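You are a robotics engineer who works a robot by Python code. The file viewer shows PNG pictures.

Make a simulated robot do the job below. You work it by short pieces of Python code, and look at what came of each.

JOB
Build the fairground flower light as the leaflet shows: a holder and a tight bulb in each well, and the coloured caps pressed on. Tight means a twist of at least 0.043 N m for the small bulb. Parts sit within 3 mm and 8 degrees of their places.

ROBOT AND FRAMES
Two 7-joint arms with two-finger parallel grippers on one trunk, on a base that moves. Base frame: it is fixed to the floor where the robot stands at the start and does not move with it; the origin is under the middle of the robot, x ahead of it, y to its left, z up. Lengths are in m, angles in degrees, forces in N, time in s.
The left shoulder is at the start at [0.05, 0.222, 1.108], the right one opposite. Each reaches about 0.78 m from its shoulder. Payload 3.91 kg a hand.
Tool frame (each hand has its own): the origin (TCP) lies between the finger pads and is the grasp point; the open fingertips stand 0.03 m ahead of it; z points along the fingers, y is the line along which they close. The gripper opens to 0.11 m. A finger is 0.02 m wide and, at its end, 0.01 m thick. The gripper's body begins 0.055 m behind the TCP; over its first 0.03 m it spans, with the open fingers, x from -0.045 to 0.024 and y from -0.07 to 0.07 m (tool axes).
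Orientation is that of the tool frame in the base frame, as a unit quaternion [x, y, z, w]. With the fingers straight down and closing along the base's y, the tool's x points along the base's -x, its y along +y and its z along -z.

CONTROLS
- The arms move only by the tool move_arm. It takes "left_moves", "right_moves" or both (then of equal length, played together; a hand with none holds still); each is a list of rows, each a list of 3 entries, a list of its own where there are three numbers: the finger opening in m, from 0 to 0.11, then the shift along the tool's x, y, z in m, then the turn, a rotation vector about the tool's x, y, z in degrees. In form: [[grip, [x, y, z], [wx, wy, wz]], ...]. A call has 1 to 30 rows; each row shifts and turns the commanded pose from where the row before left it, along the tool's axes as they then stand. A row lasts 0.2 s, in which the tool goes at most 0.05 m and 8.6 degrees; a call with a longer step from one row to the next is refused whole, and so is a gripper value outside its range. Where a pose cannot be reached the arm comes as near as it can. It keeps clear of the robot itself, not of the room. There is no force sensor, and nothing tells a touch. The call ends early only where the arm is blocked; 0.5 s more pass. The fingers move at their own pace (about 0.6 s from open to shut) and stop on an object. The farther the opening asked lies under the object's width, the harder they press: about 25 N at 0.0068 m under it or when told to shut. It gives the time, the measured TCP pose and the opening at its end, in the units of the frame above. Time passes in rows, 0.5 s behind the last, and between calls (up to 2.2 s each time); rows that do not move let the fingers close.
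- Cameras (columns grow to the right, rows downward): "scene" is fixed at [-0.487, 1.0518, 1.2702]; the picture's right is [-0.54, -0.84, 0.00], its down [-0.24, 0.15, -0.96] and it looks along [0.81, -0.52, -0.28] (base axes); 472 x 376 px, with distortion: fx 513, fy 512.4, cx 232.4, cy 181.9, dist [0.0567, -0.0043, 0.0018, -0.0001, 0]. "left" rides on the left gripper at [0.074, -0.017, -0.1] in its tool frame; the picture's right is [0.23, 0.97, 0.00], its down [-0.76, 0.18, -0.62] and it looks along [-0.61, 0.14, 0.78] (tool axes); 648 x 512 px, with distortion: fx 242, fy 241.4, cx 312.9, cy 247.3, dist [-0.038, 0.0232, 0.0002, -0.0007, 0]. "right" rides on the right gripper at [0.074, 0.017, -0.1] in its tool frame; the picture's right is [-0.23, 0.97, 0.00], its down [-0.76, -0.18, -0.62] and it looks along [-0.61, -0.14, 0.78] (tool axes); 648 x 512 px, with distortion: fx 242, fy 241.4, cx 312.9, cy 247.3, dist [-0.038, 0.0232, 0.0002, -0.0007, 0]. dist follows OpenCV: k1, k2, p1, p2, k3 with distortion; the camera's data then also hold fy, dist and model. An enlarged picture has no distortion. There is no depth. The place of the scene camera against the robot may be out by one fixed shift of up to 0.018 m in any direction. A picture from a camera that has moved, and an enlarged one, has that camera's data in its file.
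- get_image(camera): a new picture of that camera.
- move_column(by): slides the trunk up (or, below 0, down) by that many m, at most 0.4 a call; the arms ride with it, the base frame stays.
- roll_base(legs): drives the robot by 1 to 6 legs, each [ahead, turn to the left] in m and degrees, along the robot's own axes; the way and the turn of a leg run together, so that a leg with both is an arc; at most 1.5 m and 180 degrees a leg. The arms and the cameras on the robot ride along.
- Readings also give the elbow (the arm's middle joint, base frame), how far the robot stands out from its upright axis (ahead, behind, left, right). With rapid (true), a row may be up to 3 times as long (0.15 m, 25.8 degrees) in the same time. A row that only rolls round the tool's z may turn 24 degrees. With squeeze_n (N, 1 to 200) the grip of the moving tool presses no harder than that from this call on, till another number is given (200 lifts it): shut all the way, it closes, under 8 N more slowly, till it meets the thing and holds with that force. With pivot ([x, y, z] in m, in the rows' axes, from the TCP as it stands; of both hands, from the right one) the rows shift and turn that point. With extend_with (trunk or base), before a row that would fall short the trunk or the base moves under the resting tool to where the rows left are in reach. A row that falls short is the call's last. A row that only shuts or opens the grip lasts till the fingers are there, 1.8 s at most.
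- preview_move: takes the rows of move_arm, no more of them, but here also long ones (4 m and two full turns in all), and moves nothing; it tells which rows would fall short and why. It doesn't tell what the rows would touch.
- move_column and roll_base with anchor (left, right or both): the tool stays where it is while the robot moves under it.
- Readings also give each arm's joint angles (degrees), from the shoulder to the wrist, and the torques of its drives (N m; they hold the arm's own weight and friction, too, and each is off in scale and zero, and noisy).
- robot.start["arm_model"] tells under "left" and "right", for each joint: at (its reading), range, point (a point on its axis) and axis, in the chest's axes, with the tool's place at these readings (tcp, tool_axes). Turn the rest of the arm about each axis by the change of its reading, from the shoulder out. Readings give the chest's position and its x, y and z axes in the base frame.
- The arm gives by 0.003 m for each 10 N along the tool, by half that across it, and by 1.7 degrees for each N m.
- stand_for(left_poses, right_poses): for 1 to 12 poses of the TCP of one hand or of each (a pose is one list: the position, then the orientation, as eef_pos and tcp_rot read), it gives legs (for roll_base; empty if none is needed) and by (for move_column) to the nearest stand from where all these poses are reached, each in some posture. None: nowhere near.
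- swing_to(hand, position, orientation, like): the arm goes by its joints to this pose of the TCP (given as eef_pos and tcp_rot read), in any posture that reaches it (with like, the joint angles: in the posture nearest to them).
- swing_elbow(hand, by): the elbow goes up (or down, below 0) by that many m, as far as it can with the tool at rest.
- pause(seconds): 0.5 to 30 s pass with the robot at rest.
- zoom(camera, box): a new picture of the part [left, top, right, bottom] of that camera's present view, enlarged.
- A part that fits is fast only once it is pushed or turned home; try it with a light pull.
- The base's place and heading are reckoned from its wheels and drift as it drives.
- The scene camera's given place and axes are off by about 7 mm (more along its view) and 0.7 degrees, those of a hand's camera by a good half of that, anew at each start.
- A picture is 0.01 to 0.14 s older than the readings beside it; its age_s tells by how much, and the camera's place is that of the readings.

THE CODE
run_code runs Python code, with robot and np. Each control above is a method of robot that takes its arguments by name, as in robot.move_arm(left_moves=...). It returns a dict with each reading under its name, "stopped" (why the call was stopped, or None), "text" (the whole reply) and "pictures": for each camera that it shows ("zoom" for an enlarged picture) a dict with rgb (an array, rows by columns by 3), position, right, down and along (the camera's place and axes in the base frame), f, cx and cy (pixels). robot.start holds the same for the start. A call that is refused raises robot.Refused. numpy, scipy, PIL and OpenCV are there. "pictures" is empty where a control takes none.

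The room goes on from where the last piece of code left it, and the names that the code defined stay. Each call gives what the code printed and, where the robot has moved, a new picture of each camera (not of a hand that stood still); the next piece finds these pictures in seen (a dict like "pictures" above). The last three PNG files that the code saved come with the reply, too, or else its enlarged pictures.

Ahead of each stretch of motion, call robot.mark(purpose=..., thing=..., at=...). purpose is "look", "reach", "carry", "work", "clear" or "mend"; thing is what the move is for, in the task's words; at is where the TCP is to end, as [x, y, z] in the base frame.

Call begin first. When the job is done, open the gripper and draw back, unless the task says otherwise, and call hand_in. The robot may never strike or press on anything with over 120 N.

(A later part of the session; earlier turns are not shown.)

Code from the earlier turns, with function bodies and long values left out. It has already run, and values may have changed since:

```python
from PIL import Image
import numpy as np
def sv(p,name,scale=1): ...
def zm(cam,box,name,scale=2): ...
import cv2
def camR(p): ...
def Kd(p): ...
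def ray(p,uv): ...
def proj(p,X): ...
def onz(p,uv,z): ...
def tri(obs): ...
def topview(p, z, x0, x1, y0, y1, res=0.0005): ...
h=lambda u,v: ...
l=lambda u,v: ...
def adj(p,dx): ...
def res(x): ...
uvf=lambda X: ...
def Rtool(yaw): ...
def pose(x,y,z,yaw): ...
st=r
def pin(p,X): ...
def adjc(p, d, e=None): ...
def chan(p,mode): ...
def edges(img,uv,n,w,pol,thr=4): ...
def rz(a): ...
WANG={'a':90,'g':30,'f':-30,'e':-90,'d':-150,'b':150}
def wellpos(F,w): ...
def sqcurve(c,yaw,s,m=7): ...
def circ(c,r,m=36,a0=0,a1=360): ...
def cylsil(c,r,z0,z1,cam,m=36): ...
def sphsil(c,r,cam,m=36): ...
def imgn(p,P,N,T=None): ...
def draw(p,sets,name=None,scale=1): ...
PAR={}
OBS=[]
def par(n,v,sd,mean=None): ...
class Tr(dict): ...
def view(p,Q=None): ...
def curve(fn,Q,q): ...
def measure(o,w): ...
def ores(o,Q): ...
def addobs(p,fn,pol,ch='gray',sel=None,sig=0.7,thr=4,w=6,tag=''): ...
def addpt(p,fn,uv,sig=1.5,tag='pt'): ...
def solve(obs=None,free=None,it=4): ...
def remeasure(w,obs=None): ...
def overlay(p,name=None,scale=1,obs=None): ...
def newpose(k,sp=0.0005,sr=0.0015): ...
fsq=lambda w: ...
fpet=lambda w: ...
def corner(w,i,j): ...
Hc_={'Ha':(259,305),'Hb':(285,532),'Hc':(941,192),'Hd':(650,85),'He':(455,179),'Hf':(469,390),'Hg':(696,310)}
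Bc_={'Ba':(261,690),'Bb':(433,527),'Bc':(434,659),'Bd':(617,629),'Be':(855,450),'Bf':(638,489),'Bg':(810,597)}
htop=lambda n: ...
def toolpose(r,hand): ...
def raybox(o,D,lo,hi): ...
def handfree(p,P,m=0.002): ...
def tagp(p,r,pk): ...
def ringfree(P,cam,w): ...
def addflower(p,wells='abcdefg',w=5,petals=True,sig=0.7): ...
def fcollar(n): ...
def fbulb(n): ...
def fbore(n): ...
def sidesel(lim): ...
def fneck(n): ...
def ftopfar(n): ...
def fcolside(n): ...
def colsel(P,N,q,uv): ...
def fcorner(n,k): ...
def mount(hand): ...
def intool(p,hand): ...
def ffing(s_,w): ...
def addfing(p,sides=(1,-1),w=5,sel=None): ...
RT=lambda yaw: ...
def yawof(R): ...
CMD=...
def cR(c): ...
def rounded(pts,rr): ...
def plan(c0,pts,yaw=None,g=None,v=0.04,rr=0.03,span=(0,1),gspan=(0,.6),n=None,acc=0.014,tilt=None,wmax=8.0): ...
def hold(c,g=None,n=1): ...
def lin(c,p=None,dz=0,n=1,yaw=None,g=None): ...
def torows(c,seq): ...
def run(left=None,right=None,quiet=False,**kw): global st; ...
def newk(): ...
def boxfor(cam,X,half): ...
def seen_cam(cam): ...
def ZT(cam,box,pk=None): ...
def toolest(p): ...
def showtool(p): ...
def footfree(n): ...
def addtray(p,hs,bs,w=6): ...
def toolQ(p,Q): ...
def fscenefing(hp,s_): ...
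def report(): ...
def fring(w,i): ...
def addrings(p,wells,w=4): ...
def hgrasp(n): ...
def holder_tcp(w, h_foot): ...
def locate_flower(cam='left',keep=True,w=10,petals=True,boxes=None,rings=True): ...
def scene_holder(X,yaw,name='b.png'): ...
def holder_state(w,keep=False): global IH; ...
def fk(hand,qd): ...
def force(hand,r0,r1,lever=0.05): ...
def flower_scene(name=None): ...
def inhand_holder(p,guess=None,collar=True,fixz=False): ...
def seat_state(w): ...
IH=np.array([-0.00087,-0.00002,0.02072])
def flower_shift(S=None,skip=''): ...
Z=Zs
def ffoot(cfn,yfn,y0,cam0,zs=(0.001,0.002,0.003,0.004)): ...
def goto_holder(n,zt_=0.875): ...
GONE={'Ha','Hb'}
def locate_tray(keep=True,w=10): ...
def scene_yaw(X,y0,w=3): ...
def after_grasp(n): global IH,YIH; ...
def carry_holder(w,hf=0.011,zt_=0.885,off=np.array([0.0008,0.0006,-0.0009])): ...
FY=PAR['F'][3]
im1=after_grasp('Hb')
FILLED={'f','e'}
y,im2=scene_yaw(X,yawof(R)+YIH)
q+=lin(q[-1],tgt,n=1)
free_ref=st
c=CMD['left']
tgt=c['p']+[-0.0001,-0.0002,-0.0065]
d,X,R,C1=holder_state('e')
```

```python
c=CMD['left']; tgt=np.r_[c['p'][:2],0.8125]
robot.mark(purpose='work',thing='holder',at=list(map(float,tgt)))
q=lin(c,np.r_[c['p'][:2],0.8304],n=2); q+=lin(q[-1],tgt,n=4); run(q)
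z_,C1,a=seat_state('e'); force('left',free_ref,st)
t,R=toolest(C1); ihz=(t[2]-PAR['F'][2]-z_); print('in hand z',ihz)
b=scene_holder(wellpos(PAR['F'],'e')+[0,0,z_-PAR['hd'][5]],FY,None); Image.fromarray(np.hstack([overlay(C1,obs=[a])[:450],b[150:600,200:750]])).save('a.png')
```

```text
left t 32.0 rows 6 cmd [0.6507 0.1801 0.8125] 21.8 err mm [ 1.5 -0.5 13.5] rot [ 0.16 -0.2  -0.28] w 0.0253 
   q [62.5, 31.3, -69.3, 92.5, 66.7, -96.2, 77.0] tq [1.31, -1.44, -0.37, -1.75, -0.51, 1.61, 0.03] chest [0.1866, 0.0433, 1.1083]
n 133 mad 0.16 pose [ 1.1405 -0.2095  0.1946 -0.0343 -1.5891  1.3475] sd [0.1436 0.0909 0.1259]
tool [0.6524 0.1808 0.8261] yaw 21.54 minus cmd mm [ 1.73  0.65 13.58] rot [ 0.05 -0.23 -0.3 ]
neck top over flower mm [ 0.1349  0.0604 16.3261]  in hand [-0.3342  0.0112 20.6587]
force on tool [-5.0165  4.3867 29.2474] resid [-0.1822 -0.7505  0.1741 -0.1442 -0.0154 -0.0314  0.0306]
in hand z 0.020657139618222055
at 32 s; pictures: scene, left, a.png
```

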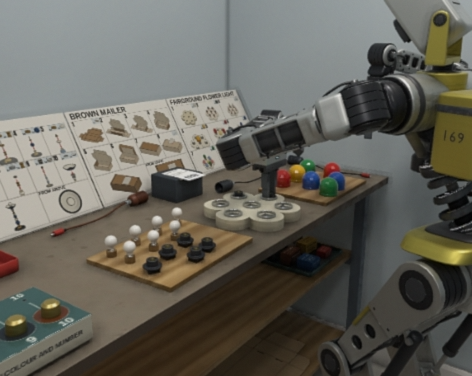

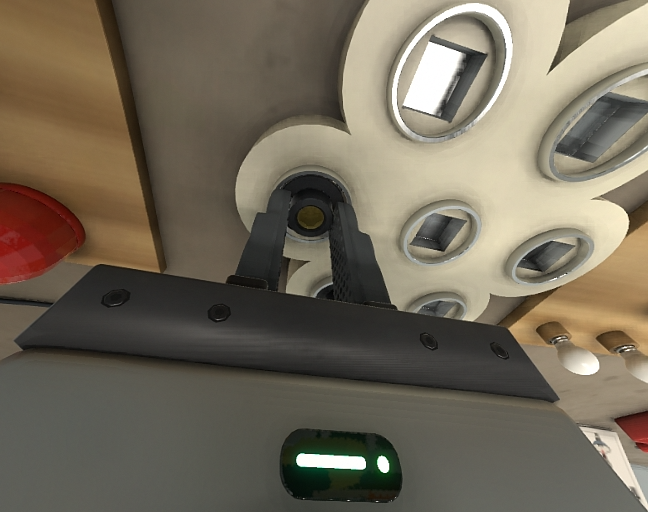

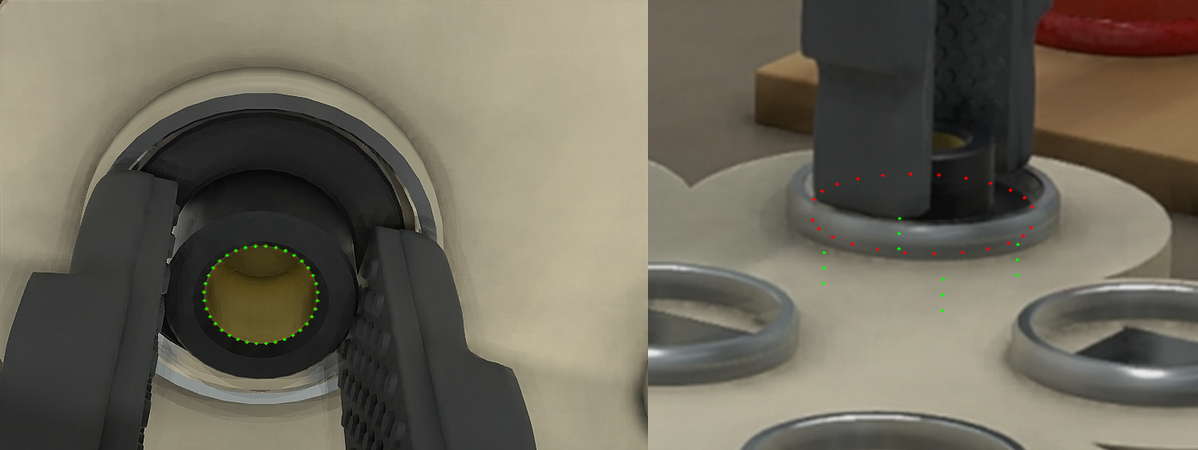

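```python
IH=np.array([-0.00035,0,0.02066])
c=CMD['left']; tgt=np.r_[c['p'][:2],0.8297]
robot.mark(purpose='work',thing='holder',at=list(map(float,tgt)))
run(lin(c,tgt,n=4))
z_,C1,a=seat_state('e'); force('left',free_ref,st); flower_shift()
Image.fromarray(C1['rgb'][:330,60:500]).save('a.png')
```

```text
left t 33.3 rows 4 cmd [0.6507 0.1801 0.8297] 21.8 err mm [ 0.2 -0.8 -0.9] rot [ 0.13 -0.09 -0.28] w 0.0249 
   q [62.7, 31.5, -68.9, 93.3, 67.2, -96.8, 77.4] tq [11.94, -0.54, 6.22, 1.56, 0.06, -0.08, 0.0] chest [0.1896, 0.0434, 1.1071]
n 142 mad 0.18 pose [ 0.328   0.3196 -0.2814  0.2374 -1.4341  1.6153] sd [0.1469 0.0921 0.1265]
tool [0.6522 0.1808 0.829 ] yaw 21.58 minus cmd mm [ 1.5   0.68 -0.7 ] rot [ 0.03 -0.06 -0.26]
neck top over flower mm [-0.0673  0.127  19.0547]  in hand [-0.4368  0.0131 20.8515]
force on tool [ 0.9759 -0.0539 -0.5516] resid [ 0.0725 -0.4989 -0.0002 -0.1103 -0.006  -0.0187 -0.0001]
flower shift mm [ 1.4288 -0.8372] deg -0.01
at 33 s; pictures: scene, left, a.png
```

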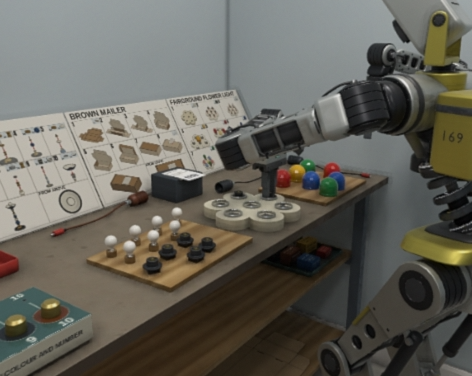

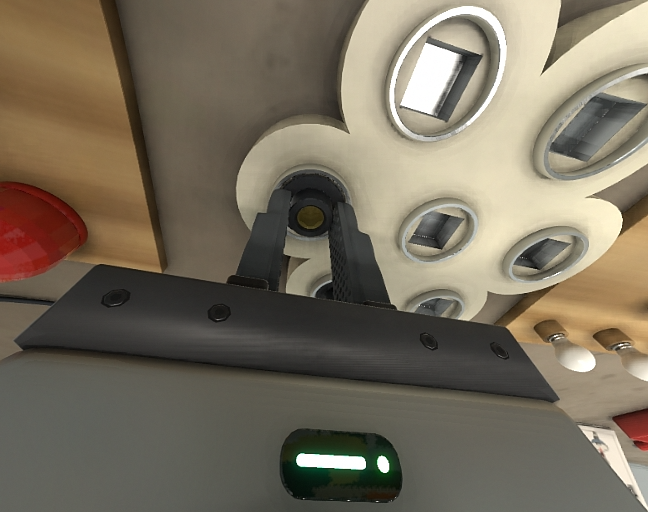

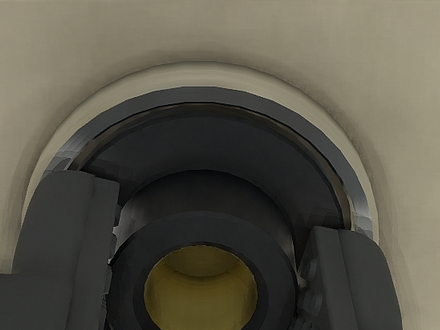

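```python
c=CMD['left']; tgt=np.r_[c['p'][:2],0.8255]; robot.mark(purpose='work',thing='holder',at=list(map(float,tgt)))
run(lin(c,tgt,n=1),quiet=True)
OFF=np.array([0.0008,0.0008,-0.0005]); GD=0.007
def do_holder(n,w,off):
    global YIH,free_ref,IH
    goto_holder(n); GONE.add(n); assert 0.0235<st['left_width']<0.0262
    ps,new=locate_tray(keep=False); t,R=showtool(ps[0])
    C1=ZT('left',[250,150,400,268],ps[0]['pk']); IH,q_,ob_=inhand_holder(C1); YIH=PAR[n][2]-yawof(R)
    assert abs(IH[0])<0.004 and 0.020<IH[2]<0.0255
    carry_holder(w,off=off); FILLED.add(w)
    d,X,R,C1=holder_state(w,keep=True); y,im=scene_yaw(X,yawof(R)+YIH); Image.fromarray(im).save('a.png')
    assert np.abs(d[:2]).max()<0.003 and abs(y-FY)<4
    dy=FY-(0.6*y+0.4*(yawof(R)+YIH)); c=CMD['left']; tgt=c['p']-[d[0]*.8,d[1]*.8,d[2]-0.002]
    robot.mark(purpose='carry',thing='holder',at=list(map(float,tgt-[0,0,0.013])))
    q=lin(c,np.r_[tgt[:2],c['p'][2]-0.005],yaw=c['yaw']+dy); q+=lin(q[-1],tgt,n=1); run(q,quiet=True); free_ref=st
    d,X,R,C1=holder_state(w); assert np.abs(d[:2]).max()<0.001
    c=CMD['left']; xy=c['p'][:2]-d[:2]*.8
    q=lin(c,np.r_[xy,c['p'][2]-d[2]-0.003],n=2); q+=lin(q[-1],np.r_[xy,c['p'][2]-d[2]-0.0112-0.002],n=3); run(q)
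    z_,C1,a=seat_state(w); force('left',free_ref,st); return z_
do_holder('Hf','d',np.array([0.0013,0.0006,-0.0007]))
```

```text
left t 38.3 rows 19 cmd [0.5054 0.5291 0.823 ] 22.9 err mm [ 1.6  1.1 -0.3] rot [0.   0.   0.05] w 0.0249 
   q [43.1, 94.2, -64.1, 104.8, 87.6, -69.1, 34.6] tq [4.88, 7.91, 6.51, -0.46, -0.07, -0.02, -0.01] chest [0.1895, 0.0435, 1.1072]
n 191 mad 0.22 pose [ 0.3993 -0.295   1.039   1.9586 -1.465  -0.1104] sd [0.1519 0.1045 0.0731]
tool [0.5078 0.5307 0.8222] yaw 23.03 minus cmd mm [ 2.39  1.6  -0.76] rot [0.03 0.   0.13]
in hand [ 1.7548 -0.0563 21.437 ] [0.0628 0.0272 0.1335]
left t 41.6 rows 15 cmd [0.566  0.1941 0.8498] 21.4 err mm [ 0.9 -1.3 -1. ] rot [-0.09 -0.13 -0.27] w 0.0249 
   q [58.8, 41.5, -66.9, 116.3, 69.7, -100.9, 89.0] tq [9.5, 0.67, 6.02, 1.31, -0.18, 0.15, -0.02] chest [0.1883, 0.0438, 1.1057]
n 115 mad 0.16 pose [-0.3888  0.9526  0.7185  1.4967 -0.5342  0.9921] sd [0.2518 0.2377 0.2036]
tool [0.5681 0.1949 0.8489] yaw 21.12 minus cmd mm [ 2.06  0.78 -0.96] rot [-0.03 -0.08 -0.24]
in hand [ 1.6895 -0.0465 21.6148] [0.0795 0.0291 0.1563]
sole - well mm [ 0.8817  0.1882 10.5638]
scene foot: shift [0.344  0.1088 0.5097] yaw 20.18 (model 20.99) sd 0.81 n 28
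n 109 mad 0.14 pose [ 1.5673 -0.1008 -0.0785 -0.2216 -2.5176  0.7921] sd [0.239  0.224  0.1999]
tool [0.5673 0.1952 0.8399] yaw 22.10 minus cmd mm [ 1.97  1.21 -1.4 ] rot [-0.12 -0.14 -0.14]
in hand [ 1.8206 -0.0751 21.3856] [0.0806 0.0306 0.1583]
sole - well mm [0.0409 0.2928 1.7903]
left t 43.7 rows 5 cmd [0.5653 0.1937 0.8263] 22.2 err mm [0.5 0.2 1.4] rot [ 0.02 -0.11 -0.09] w 0.0249 
   q [56.4, 41.5, -68.2, 115.3, 66.9, -98.5, 89.0] tq [8.38, 0.6, 4.93, 0.53, -0.34, 0.24, -0.05] chest [0.188, 0.0437, 1.1058]
n 103 mad 0.13 pose [ 1.0632  0.3524 -0.0201  0.1302 -1.8399  0.0883] sd [0.2221 0.206  0.1971]
tool [0.5671 0.195  0.8273] yaw 22.12 minus cmd mm [1.8  1.29 1.  ] rot [-0.08 -0.15 -0.12]
neck top over flower mm [-0.0405  0.3243 16.4897]  in hand [ 1.6091 -0.0364 21.6881]
force on tool [-0.9671  0.2656  4.6477] resid [ 0.315   0.1124  0.1538 -0.4132  0.0674  0.0126 -0.0999]
at 44 s; pictures: scene, left, a.png
```

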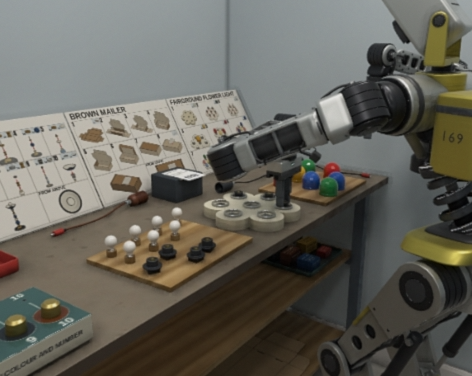

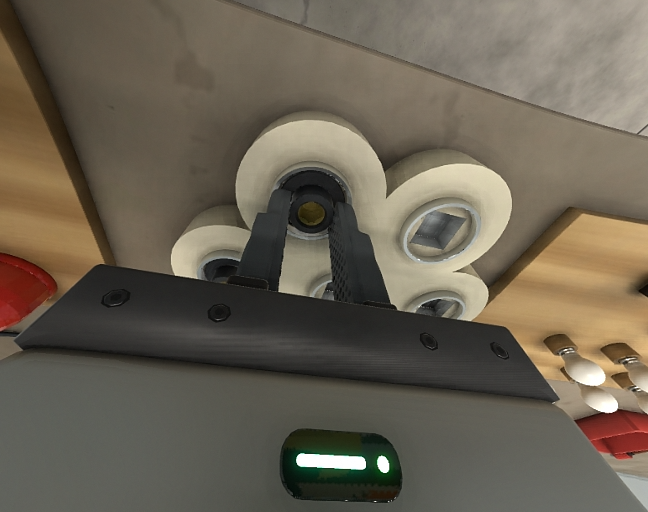

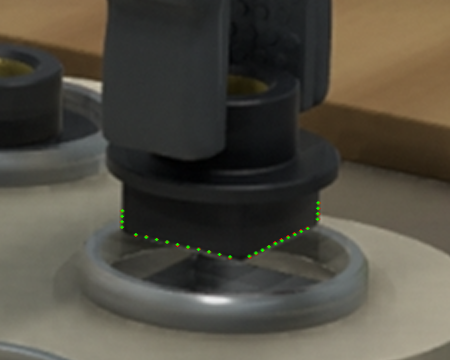

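```python
def ringsel(k,p):
    def f(P,N,q,uv):
        ok=handfree(p,P)
        for j in FILLED:   # hide what a holder's neck or a bulb covers
            c=wellpos(PAR['F'],j); o=q['position']; D=P-o
            for hz,r in ((0.008,0.016),(0.016,0.016))+(((0.028,0.014),(0.038,0.016)) if j in LIT else ()):
                s_=np.clip(((c+[0,0,hz]-o)*D).sum(1)/(D*D).sum(1),0,1); ok&=np.linalg.norm(o+s_[:,None]*D-(c+[0,0,hz]),axis=1)>r
        return ok
    return f
LIT=set()
def locate_flower(cam='left',keep=True,w=10,petals=True,boxes=None,rings=True):
    pk=newk(); n0=len(OBS); ps=[]
    for box in (boxes or [[110,0,440,262],[330,20,648,272],[20,70,310,300]]):
        p=ZT(cam,box,pk); ps.append(p)
        addflower(p,[k for k in 'abcdefg' if k not in FILLED],w=w,petals=False)
        for k in WANG: addobs(p,fpet(k),-1,sel=ringsel(k,p),w=w,tag='pet'+k,sig=1.0)
    new=OBS[n0:]
    for o in new: o['sig']*=4
    solve(new,free={pk})
    for o in new: o['sig']/=4
    remeasure(5,new); solve(new,free={pk})
    if rings:
        for p in ps:
            for k in 'abcdefg':
                addobs(p,fring(k,0),+1,ch='rb',w=3,tag='rin'+k,sel=ringsel(k,p),thr=2,sig=1.5)
                if k not in FILLED: addobs(p,fring(k,1),-1,ch='rb',w=3,tag='rin'+k,sel=ringsel(k,p),thr=2,sig=1.5)
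    new=OBS[n0:]; remeasure(2.5,new); sd=solve(new,free={pk})
    r=np.concatenate([ores(o,PAR)*o['sig'] for o in new]); print('n',len(r),'mad %.2f'%np.median(np.abs(r)),'sd',sd[pk][:3]*1e3)
    if not keep: del OBS[n0:]
    return ps,new
ps,new=locate_flower(keep=False); showtool(ps[0])
OFF=np.array([0.0018,0.0012,-0.0007])
do_holder('He','c',np.array([0.0016,0.0008,-0.0009]))
```

```text
n 250 mad 0.21 sd [0.1969 0.1735 0.161 ]
tool [0.5671 0.195  0.8273] yaw 22.11 minus cmd mm [1.79 1.26 0.98] rot [-0.07 -0.16 -0.13]
left t 47.8 rows 17 cmd [0.4526 0.4993 0.8232] 36.7 err mm [-0.6 -0.  -2.3] rot [-0.11 -0.04  0.05] w 0.0249 
   q [44.4, 103.3, -72.2, 118.9, 85.3, -61.8, 54.8] tq [2.49, 6.52, 5.45, -0.74, -0.14, 0.05, 0.03] chest [0.1888, 0.0438, 1.109]
n 50 mad 0.18 pose [ 0.6651  0.419   0.0488  0.638  -0.2376  0.387 ] sd [0.2691 0.3016 0.1754]
tool [0.4536 0.5007 0.8219] yaw 36.60 minus cmd mm [ 0.99  1.38 -1.32] rot [-0.17 -0.02 -0.07]
in hand [-0.5109 -0.0382 21.653 ] [0.0971 0.0346 0.1773]
left t 50.8 rows 13 cmd [0.6185 0.2618 0.8502] 21.2 err mm [ 0.2  0.1 -0.3] rot [-0.11 -0.02  0.16] w 0.0249 
   q [58.3, 47.2, -62.3, 105.4, 70.5, -98.3, 72.6] tq [9.84, 2.14, 6.37, 1.4, -0.14, 0.06, 0.06] chest [0.1889, 0.0438, 1.1087]
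n 518 mad 0.22 sd [0.1436 0.1033 0.0674]
tool [0.6197 0.2627 0.8489] yaw 21.32 minus cmd mm [ 1.21  0.88 -1.32] rot [-0.14 -0.07  0.17]
in hand [-0.5103 -0.0549 21.7038] [0.0781 0.0289 0.1509]
sole - well mm [-0.3263 -0.0554 10.531 ]
scene foot: shift [0.0427 0.0603 0.0936] yaw 22.16 (model 21.39) sd 0.85 n 28
n 470 mad 0.24 sd [0.1373 0.0962 0.0645]
tool [0.62   0.2626 0.8407] yaw 20.81 minus cmd mm [ 1.22  0.72 -1.  ] rot [-0.14 -0.01  0.13]
in hand [-0.4423 -0.0744 21.5832] [0.0743 0.0298 0.1467]
sole - well mm [-0.1586 -0.2234  2.4398]
left t 52.8 rows 5 cmd [0.6189 0.2621 0.8261] 20.7 err mm [-0.2 -0.6  2.5] rot [-0.09 -0.13  0.18] w 0.0249 
   q [56.1, 46.9, -63.3, 104.1, 68.3, -95.7, 71.3] tq [8.32, 1.12, 5.25, 0.45, -0.18, 0.23, -0.01] chest [0.1885, 0.0436, 1.1088]
n 412 mad 0.26 sd [0.1183 0.0857 0.058 ]
tool [0.6198 0.2629 0.8275] yaw 20.81 minus cmd mm [0.92 0.83 1.37] rot [-0.12 -0.1   0.13]
neck top over flower mm [-0.1099  0.2698 16.4317]  in hand [-0.669  -0.0252 21.9258]
force on tool [-0.2955  0.3435  4.4049] resid [-0.1078 -0.1835  0.2045 -0.2056  0.0221 -0.0063 -0.03  ]
at 53 s; pictures: scene, left, a.png
```

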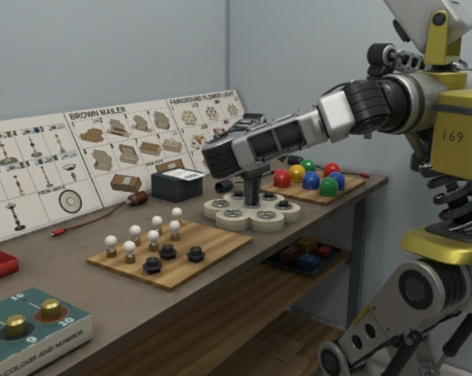

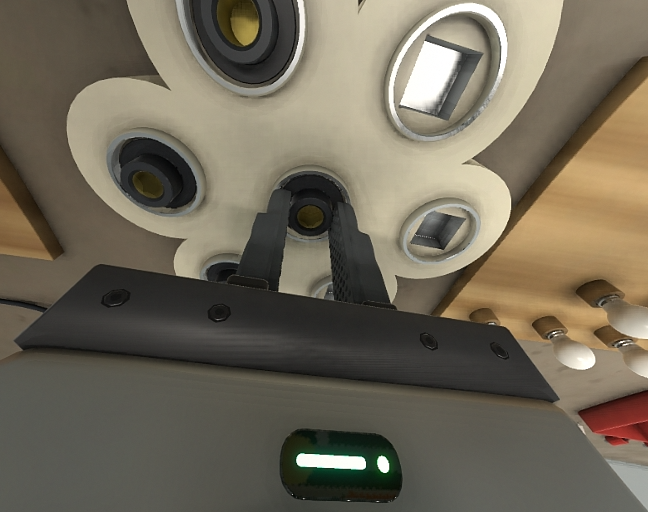

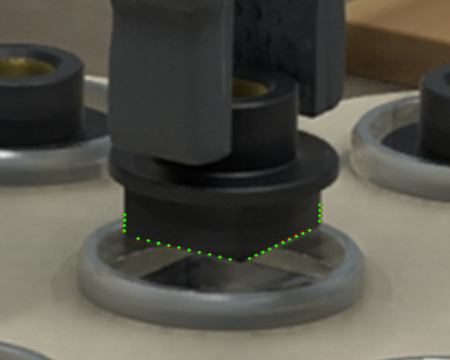

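```python
OFF=np.array([0.0014,0.0012,-0.0011])
do_holder('Hd','g',np.array([0.0010,0.0008,-0.0010]))
```

```text
left t 57.1 rows 18 cmd [0.4199 0.5461 0.8236] 22.3 err mm [1.2 0.1 0.4] rot [0. 0. 0.] w 0.0249 
   q [43.3, 110.5, -76.5, 115.3, 91.0, -55.7, 28.4] tq [1.62, 7.41, 5.39, -1.08, -0.15, 0.01, 0.02] chest [0.1888, 0.0438, 1.1087]
n 18 mad 0.35 pose [-0.3106  0.1919 -0.3126 -0.4826  1.0684  0.3029] sd [0.3572 0.3536 0.3786]
tool [0.4207 0.5468 0.823 ] yaw 22.22 minus cmd mm [ 0.78  0.63 -0.61] rot [ 0.08  0.14 -0.03]
in hand [-0.641  -0.0607 22.7704] [0.0707 0.0281 0.1428]
left t 60.3 rows 14 cmd [0.6739 0.3305 0.8515] 21.2 err mm [ 0.4 -1.5  0.6] rot [-0.09 -0.13 -0.1 ] w 0.0249 
   q [59.4, 47.4, -57.7, 89.1, 69.5, -97.7, 55.4] tq [10.77, 2.05, 6.26, 1.17, -0.17, 0.13, -0.01] chest [0.1893, 0.0442, 1.1084]
n 356 mad 0.24 sd [0.1708 0.1826 0.0731]
tool [0.675  0.3296 0.8514] yaw 21.22 minus cmd mm [ 1.1  -0.95 -0.08] rot [-0.16 -0.15  0.03]
in hand [-0.7021 -0.0485 22.8897] [0.0713 0.0281 0.1437]
sole - well mm [ 0.2883 -1.8649 11.8041]
scene foot: shift [0.0978 0.0146 0.1828] yaw 20.98 (model 21.26) sd 1.06 n 28
n 335 mad 0.23 sd [0.1521 0.1608 0.0698]
tool [0.6745 0.3328 0.8415] yaw 21.26 minus cmd mm [ 0.84  0.73 -0.18] rot [-0.08 -0.24 -0.22]
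in hand [-0.6629 -0.0624 22.8278] [0.0686 0.0282 0.1406]
sole - well mm [-0.1546  1.3566  1.9643]
Traceback (most recent call last):
  File "code44", line 3, in <module>
    do_holder('Hd','g',np.array([0.0010,0.0008,-0.0010]))
    ~~~~~~~~~^^^^^^^^^^^^^^^^^^^^^^^^^^^^^^^^^^^^^^^^^^^^
  File "code42", line 17, in do_holder
    d,X,R,C1=holder_state(w); assert np.abs(d[:2]).max()<0.001
                                     ^^^^^^^^^^^^^^^^^^^^^^^^^
AssertionError
at 61 s; pictures: scene, left, a.png
```

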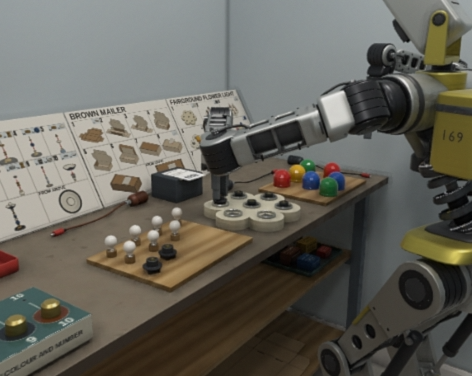

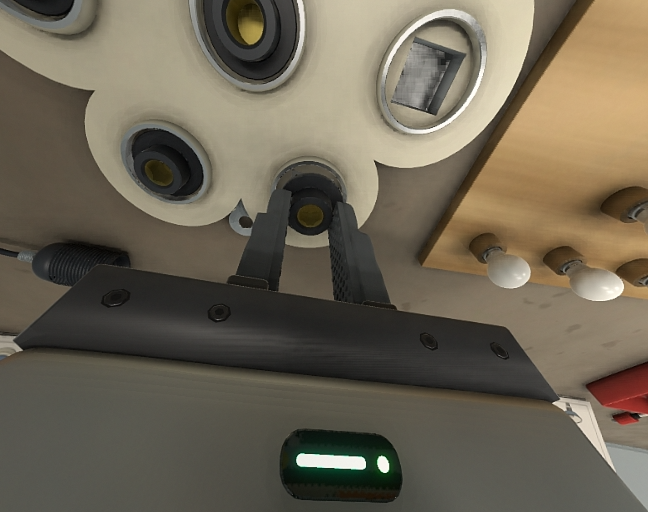

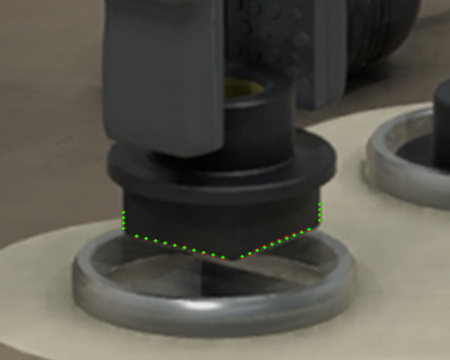

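```python
def insert_holder(w,d):
    c=CMD['left']; xy=c['p'][:2]-d[:2]*.95
    q=lin(c,np.r_[xy,c['p'][2]-min(0.001,d[2]-0.001)],n=1); q+=lin(q[-1],np.r_[xy,c['p'][2]-d[2]-0.003],n=2); q+=lin(q[-1],np.r_[xy,c['p'][2]-d[2]-0.0112-0.002],n=3)
    robot.mark(purpose='carry',thing='holder',at=list(map(float,q[-1]['p']))); run(q)
    z_,C1,a=seat_state(w); force('left',free_ref,st); return z_
insert_holder('g',np.array([-0.00015,0.00136,0.00196]))
Image.new('RGB',(8,8)).save('a.png')
```

```text
left t 62.6 rows 6 cmd [0.6738 0.3307 0.8265] 21.5 err mm [ 0.4 -0.5  2.7] rot [ 0.    0.   -0.17] w 0.0249 
   q [57.2, 46.9, -58.4, 87.5, 67.9, -95.1, 54.6] tq [9.48, 0.74, 4.77, 0.5, -0.29, 0.69, 0.03] chest [0.1888, 0.0441, 1.1089]
n 311 mad 0.28 sd [0.1345 0.1443 0.0627]
tool [0.6749 0.3311 0.8287] yaw 21.30 minus cmd mm [1.08 0.38 2.16] rot [-0.01 -0.06 -0.18]
neck top over flower mm [ 0.1341 -0.1395 16.5655]  in hand [-0.7871 -0.0211 23.0012]
force on tool [-2.5712  1.0049  6.1059] resid [ 0.5079 -0.3176 -0.2213 -0.1607  0.0079 -0.01    0.0002]
at 63 s; pictures: scene, left, a.png
```

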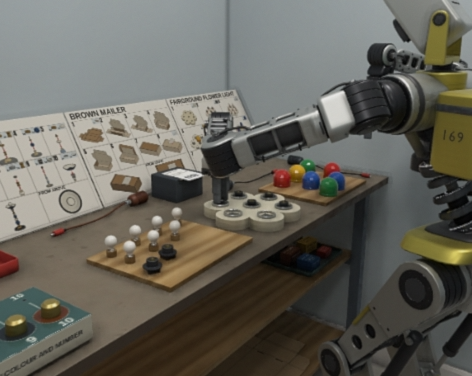

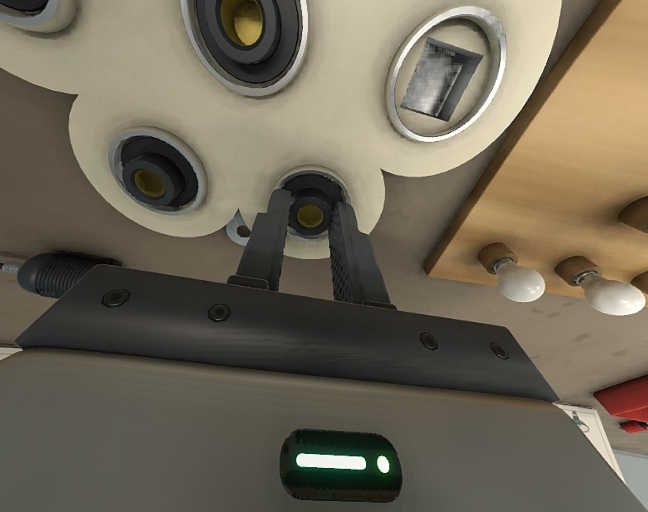

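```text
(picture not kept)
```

```python
def do_holder(n,w,off):
    global YIH,free_ref,IH
    goto_holder(n); GONE.add(n); assert 0.0235<st['left_width']<0.0262
    C1=ZT('left',[250,150,400,268],None); IH,q_,ob_=inhand_holder(C1); YIH=PAR[n][2]-CMD['left']['yaw']
    assert abs(IH[0])<0.004 and 0.020<IH[2]<0.0255
    carry_holder(w,off=off); FILLED.add(w)
    d,X,R,C1=holder_state(w,keep=True); y,im=scene_yaw(X,yawof(R)+YIH); Image.fromarray(im).save('a.png')
    assert np.abs(d[:2]).max()<0.003 and abs(y-FY)<4
    dy=FY-(0.6*y+0.4*(yawof(R)+YIH)); c=CMD['left']; tgt=c['p']-[d[0]*.4,d[1]*.3,d[2]-0.0025]
    robot.mark(purpose='carry',thing='holder',at=list(map(float,tgt-[0,0,0.013])))
    q=lin(c,np.r_[tgt[:2],c['p'][2]-0.005],yaw=c['yaw']+dy); q+=lin(q[-1],tgt,n=1); run(q,quiet=True); free_ref=st
    d,X,R,C1=holder_state(w); assert np.abs(d[:2]).max()<0.0016
    return insert_holder(w,d)
do_holder('Hg','b',np.array([0.0014,0.0009,-0.0010]))
```

```text
left t 67.0 rows 18 cmd [0.4643 0.5926 0.8236] 13.6 err mm [-0.2  0.9 -1.4] rot [ 0.13 -0.1  -0.12] w 0.0249 
   q [38.2, 102.8, -67.0, 99.5, 96.1, -60.9, 10.7] tq [3.16, 8.6, 5.95, -1.5, -0.13, 0.03, 0.02] chest [0.1894, 0.0439, 1.1077]
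in hand [-0.3172 -0.0538 22.2534] [0.091  0.0292 0.1694]
left t 70.2 rows 14 cmd [0.5319 0.275  0.8509] 21.2 err mm [ 0.6 -0.3 -0.6] rot [ 0.    0.   -0.14] w 0.0249 
   q [47.9, 58.3, -56.8, 125.7, 70.6, -98.5, 80.4] tq [7.26, 3.02, 5.59, 1.43, -0.16, 0.11, 0.04] chest [0.1903, 0.0448, 1.1109]
n 230 mad 0.19 sd [0.172  0.2317 0.1404]
tool [0.5337 0.2756 0.8498] yaw 21.00 minus cmd mm [ 1.76  0.61 -1.19] rot [-0.07  0.01 -0.23]
in hand [-0.2458 -0.0453 22.2575] [0.0685 0.028  0.1403]
sole - well mm [ 0.2755 -0.3773 10.8062]
scene foot: shift [0.2272 0.1577 0.249 ] yaw 20.82 (model 21.00) sd 0.78 n 28
n 216 mad 0.23 sd [0.1623 0.2212 0.1342]
tool [0.5326 0.2758 0.8416] yaw 21.48 minus cmd mm [ 0.85  0.67 -1.01] rot [-0.03  0.   -0.24]
in hand [-0.1491 -0.0693 22.0994] [0.0757 0.0285 0.1495]
sole - well mm [-0.811  -0.2218  2.8425]
left t 72.5 rows 6 cmd [0.5326 0.2753 0.8266] 21.7 err mm [ 0.4 -0.6  0.6] rot [ 0.02 -0.11 -0.15] w 0.0249 
   q [45.3, 58.0, -58.3, 124.3, 67.3, -95.7, 79.9] tq [5.97, 2.63, 4.53, 0.52, -0.17, 0.22, -0.03] chest [0.1898, 0.0446, 1.111]
n 165 mad 0.22 sd [0.1765 0.2114 0.1328]
tool [0.5335 0.2758 0.828 ] yaw 21.49 minus cmd mm [0.96 0.5  1.38] rot [-0.07  0.   -0.23]
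neck top over flower mm [ 0.2293 -0.0666 16.5   ]  in hand [-0.3424 -0.0278 22.3849]
force on tool [-0.1894  0.3181  4.0668] resid [ 0.0864 -0.4464  0.0079 -0.0612 -0.0015 -0.0189  0.01  ]
at 72 s; pictures: scene, left, a.png
```

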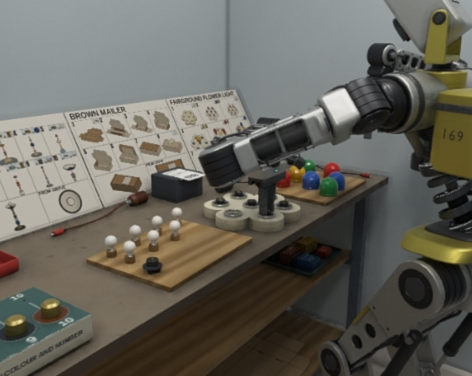

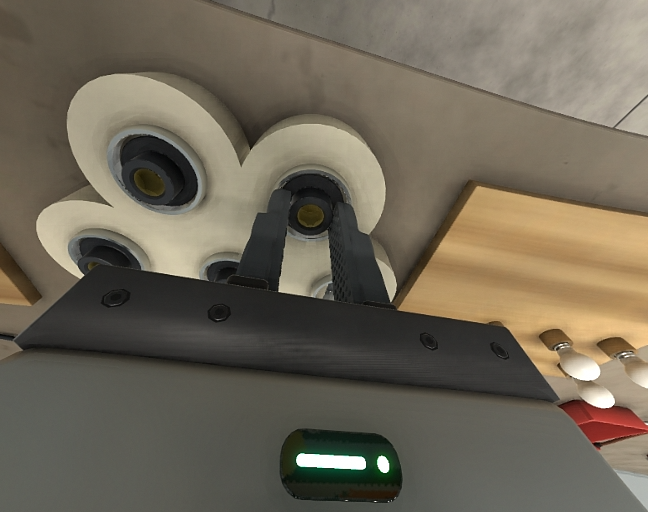

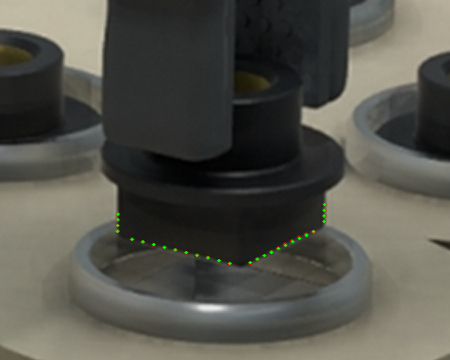

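```python
do_holder('Hc','a',np.array([0.0010,0.0007,-0.0010]))
```

```text
left t 76.9 rows 19 cmd [0.4194 0.6486 0.8236] -4.5 err mm [ 1.6 -0.7  0.1] rot [ 0.22 -0.12  0.16] w 0.0253 
   q [40.3, 107.7, -75.0, 92.5, 104.3, -56.9, -22.2] tq [1.77, 9.35, 5.45, -1.65, -0.14, 0.01, 0.05] chest [0.1894, 0.0436, 1.1074]
in hand [ 0.8171 -0.0571 23.1045] [0.0788 0.0302 0.1563]
left t 80.4 rows 15 cmd [0.5883 0.3444 0.8518] 21.2 err mm [-0.4 -1.2 -2.1] rot [ 0.13 -0.09 -0.14] w 0.0249 
   q [48.5, 61.4, -52.4, 110.9, 72.4, -96.3, 63.0] tq [8.21, 3.9, 6.38, 1.2, -0.06, 0.1, 0.05] chest [0.1879, 0.0439, 1.1085]
n 226 mad 0.18 sd [0.183  0.2008 0.1495]
tool [0.5892 0.344  0.8492] yaw 21.09 minus cmd mm [ 0.93 -0.4  -2.58] rot [ 0.09 -0.12 -0.14]
in hand [ 0.8111 -0.0469 23.1862] [0.0771 0.0288 0.1536]
sole - well mm [ 0.0327 -1.0083  9.3331]
scene foot: shift [ 0.0437 -0.0575  0.2137] yaw 21.84 (model 21.09) sd 0.89 n 28
n 215 mad 0.15 sd [0.174  0.1933 0.1459]
tool [0.5893 0.3451 0.8438] yaw 21.12 minus cmd mm [ 1.06  0.45 -1.21] rot [ 0.13 -0.18  0.05]
in hand [ 0.8183 -0.0566 23.1498] [0.0665 0.0276 0.1401]
sole - well mm [0.2025 0.166  3.9063]
left t 82.6 rows 6 cmd [0.5881 0.3445 0.8279] 21.1 err mm [ 0.6 -0.3  1.6] rot [ 0.36 -0.05  0.02] w 0.0249 
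   q [46.4, 60.9, -53.5, 109.6, 70.2, -93.9, 62.4] tq [7.81, 2.51, 5.4, 0.69, -0.14, 0.6, 0.0] chest [0.188, 0.0435, 1.1089]
n 165 mad 0.19 sd [0.181  0.1882 0.1419]
tool [0.5892 0.3449 0.8291] yaw 21.17 minus cmd mm [1.12 0.34 1.28] rot [ 0.33 -0.04  0.1 ]
neck top over flower mm [ 0.0551  0.0507 16.6433]  in hand [ 0.6512  0.0144 23.4023]
force on tool [-2.2851  1.3363  5.4388] resid [ 0.7649 -0.9484 -0.2275 -0.1986 -0.003  -0.0411  0.0202]
at 83 s; pictures: scene, left, a.png
```

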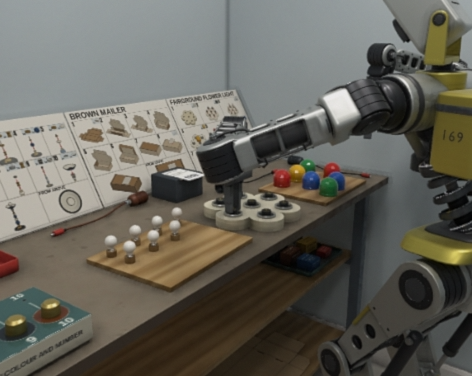

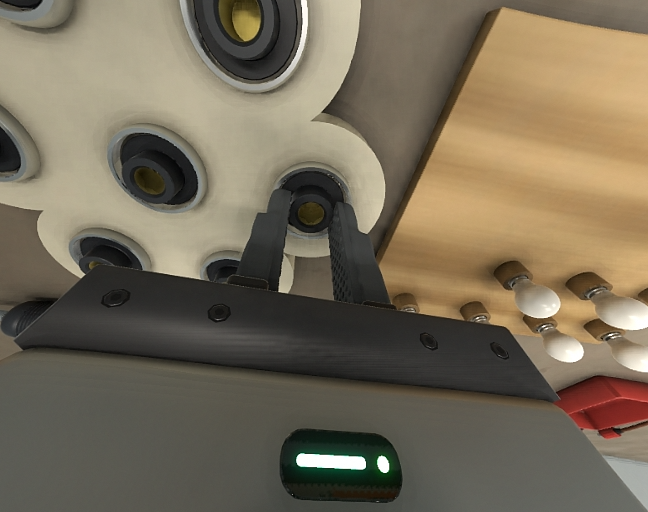

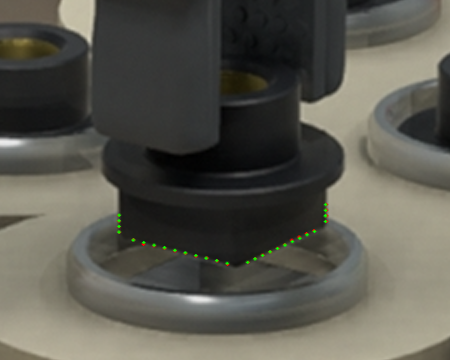

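```python
for n in Bc_: print(n,PAR[n])
BZ=0.023
def inhand_bulb(guess,w=14,pk=None):
    C=ZT('left',[250,150,400,268],pk); q=intool(C,'left'); par('ib',guess,[.004,.004,.003]); n0=len(OBS)
    def f(Q,c):
        ctr=Q['ib']; r=Q['rb'][0]; v=ctr-c; D=np.linalg.norm(v); v=v/D; up=np.array([0,0,-1.])+v[2]*v; up/=np.linalg.norm(up); sd=np.cross(v,up)
        a=np.radians(np.linspace(-135,135,60)); N=np.cos(a)[:,None]*up+np.sin(a)[:,None]*sd
        return ctr-v*r*r/D+N*r*np.sqrt(1-r*r/D/D),N,np.cross(v,N)
    q['tool']=(np.zeros(3),np.eye(3))
    o=addobs(q,f,-1,ch='b',w=w,thr=5,sel=lambda P,N,qq,uv:handfree(dict(q,position=qq['position']),P,m=0.0012)); del OBS[n0:]
    o['sig']=4; solve([o],free={'ib'}); o['sig']=.7; remeasure(5,[o]); solve([o],free={'ib'}); remeasure(2.5,[o]); sd=solve([o],free={'ib'})
    print('bulb in hand',PAR['ib']*1e3,sd['ib']*1e3,'n',o['ok'].sum(),'mad %.2f'%np.median(np.abs(ores(o,PAR)*.7))); return PAR['ib'].copy(),overlay(q,obs=[o])
def goto_bulb(n,yaw,zt_=0.89):
    c=CMD['left']; tgt=PAR[n]+[0,0,BZ]-OFF
    robot.mark(purpose='reach',thing='bulb',at=list(map(float,tgt)))
    q=hold(c,g=0.04); q+=plan(q[-1],[np.r_[c['p'][:2],zt_],np.r_[tgt[:2],zt_],tgt],yaw=yaw,v=0.04,rr=0.035,span=(.1,.9),acc=0.01,wmax=8.4)
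    run(q)
OFF=np.array([0.0011,0.001,-0.0009])
goto_bulb('Ba',21.1,zt_=0.885)
IB,im=inhand_bulb([0,0,BZ]); Image.fromarray(im).save('a.png')
for i in range(4): print(robot.get_image(camera='scene').get('left_joint torques'))
```

```text
Ba [0.6341 0.4871 0.8063]
Bb [0.5518 0.5334 0.8067]
Bc [0.6029 0.5564 0.8066]
Bd [0.5717 0.6257 0.8066]
Be [0.4895 0.672  0.8067]
Bf [0.5207 0.6027 0.8066]
Bg [0.5405 0.695  0.8066]
left t 85.3 rows 11 cmd [0.633  0.4861 0.8302] 21.1 err mm [-1.6  1.  -1.5] rot [-0.02  0.11  0.1 ] w 0.0401 
   q [47.7, 65.3, -48.9, 84.2, 73.6, -90.0, 33.7] tq [8.56, 5.61, 6.28, 0.84, -0.17, 0.12, 0.06] chest [0.1885, 0.0436, 1.1088]
bulb in hand [-0.8774 -1.1848 23.001 ] [0.0835 0.0229 0.1197] n 60 mad 0.16
None
None
None
None
at 85 s; pictures: scene, left, a.png
```

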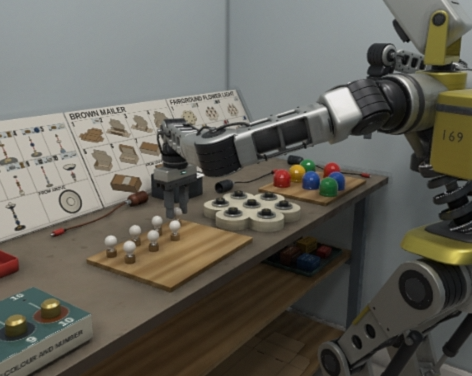

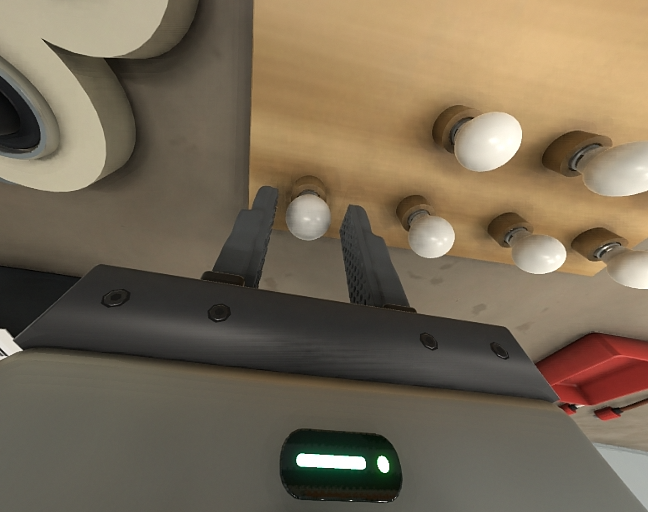

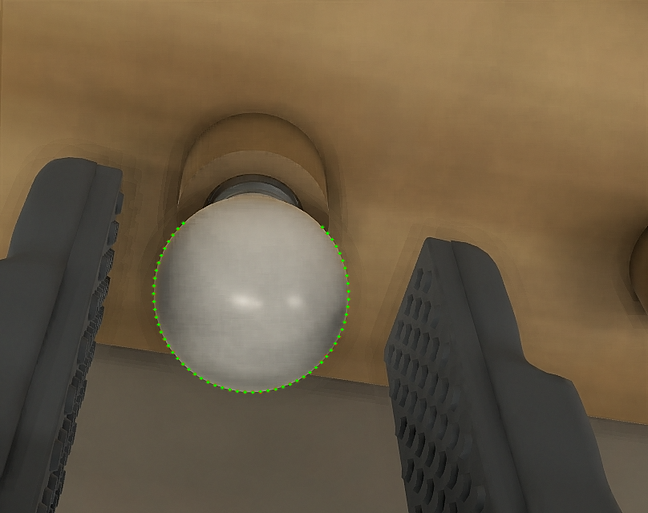

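```python
def close_bulb(IB,sq=12):
    c=CMD['left']; tgt=c['p']+cR(c)@np.array([IB[0],IB[1],0])*0.8
    robot.mark(purpose='reach',thing='bulb',at=list(map(float,tgt)))
    q=lin(c,tgt,g=0.032); q+=hold(q[-1],g=0.0); run(q,squeeze_n=sq)
close_bulb(IB)
IB,im=inhand_bulb([0,0,BZ]); S=Z('scene',boxfor('scene',PAR['Ba'],22))
Image.fromarray(np.hstack([im[:500],cv2.resize(S['rgb'],None,fx=1.34,fy=1.34,interpolation=cv2.INTER_CUBIC)[:500]])).save('a.png')
```

```text
left t 86.7 rows 2 cmd [0.634  0.4855 0.8302] 21.1 err mm [-0.8  1.  -1.1] rot [-0.02  0.11  0.1 ] w 0.0247 
   q [47.9, 65.1, -48.9, 84.0, 73.4, -90.1, 33.7] tq [8.75, 5.8, 6.37, 0.8, -0.12, 0.02, 0.02] chest [0.1885, 0.0436, 1.1087]
bulb in hand [-0.1746  0.0007 22.6052] [0.1744 0.0665 0.2462] n 31 mad 0.13
at 87 s; pictures: scene, left, a.png
```

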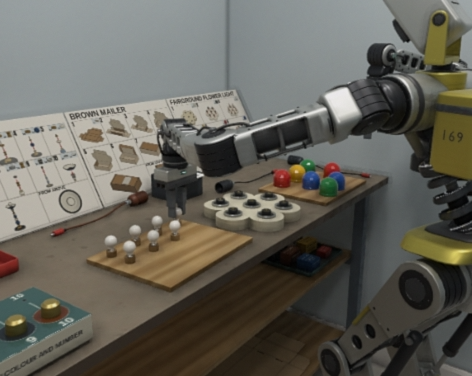

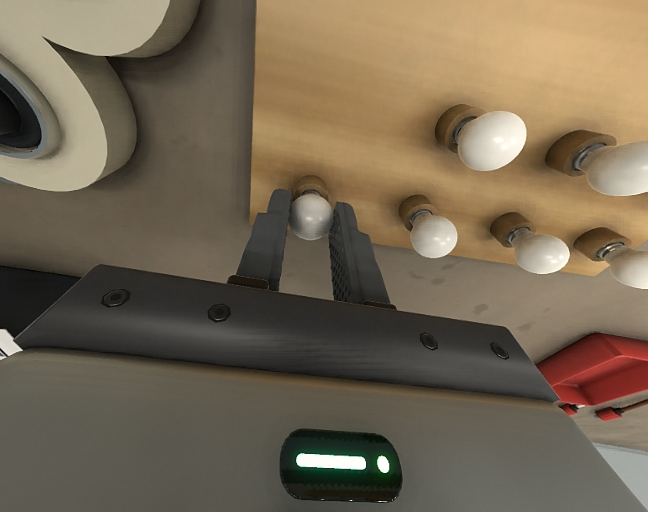

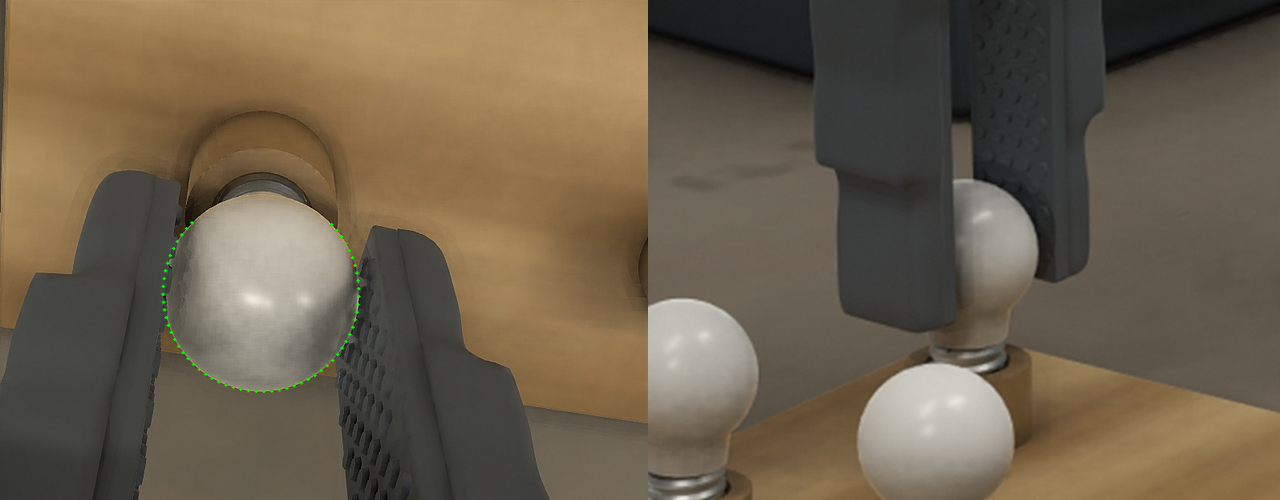

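```python
ZH=0.01645; BL=0.0345
def carry_bulb(w,yaw,off=np.array([0.001,0.0007,-0.001]),gap=0.006,zt_=0.897,via=None):
    c=CMD['left']; tgt=wellpos(PAR['F'],w)+[0,0,ZH+gap+BL]-RT(yaw)@IB-off
    q=plan(c,[np.r_[c['p'][:2],zt_]]+(via or [])+[np.r_[tgt[:2],zt_],tgt],yaw=yaw,v=0.04,rr=0.035,span=(.1,.97),acc=0.01,wmax=8.4)
    pv=robot.preview_move(left_moves=torows(c,q))['text']; print(len(q),pv); assert 'every row is in reach' in pv
    robot.mark(purpose='carry',thing='bulb',at=list(map(float,tgt))); run(q)
carry_bulb('f',115)
print(robot.preview_move(left_moves=[[0,[0,0,-0.0],[0,0,20]]]*16)['text'])
ps,new=locate_flower(keep=True); t,R=showtool(ps[0]); IB,im=inhand_bulb(IB)
Xb=t+R@IB; print('centre - holder top',(Xb-wellpos(PAR['F'],'f')-[0,0,ZH])*1e3)
S=Z('scene',boxfor('scene',Xb-[0,0,.02],20)); q=view(S)
b=draw(S,[(pin(q,sphsil(Xb,0.013,q['position'])[0]),(0,255,0)),(pin(q,Xb-np.outer(np.arange(0,0.041,.005),[0,0,1])),(255,0,0))],scale=1.6)
Image.fromarray(np.hstack([cv2.resize(im,None,fx=1.17,fy=1.17)[:600],b[:600]])).save('a.png')
```

```text
17 every row is in reach
left t 90.5 rows 17 cmd [0.7067 0.2487 0.8696] 115.0 err mm [ 0.9  0.1 -1.4] rot [ 0.19 -0.12 -0.19] w 0.0247 
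   q [64.1, 32.5, -58.0, 80.6, 65.0, -102.4, 153.9] tq [12.42, 0.42, 5.81, 1.53, -0.2, 0.14, -0.03] chest [0.19, 0.0427, 1.109]
every row is in reach
n 235 mad 0.13 sd [0.1767 0.2668 0.1756]
tool [0.7088 0.2499 0.8687] yaw 114.90 minus cmd mm [ 2.1   1.19 -0.93] rot [ 0.08 -0.21 -0.1 ]
bulb in hand [ 0.2531 -0.6299 22.9279] [1.403  0.5888 2.7742] n 5 mad 0.36
centre - holder top [ 1.9321  0.4014 40.2551]
at 91 s; pictures: scene, left, a.png
```

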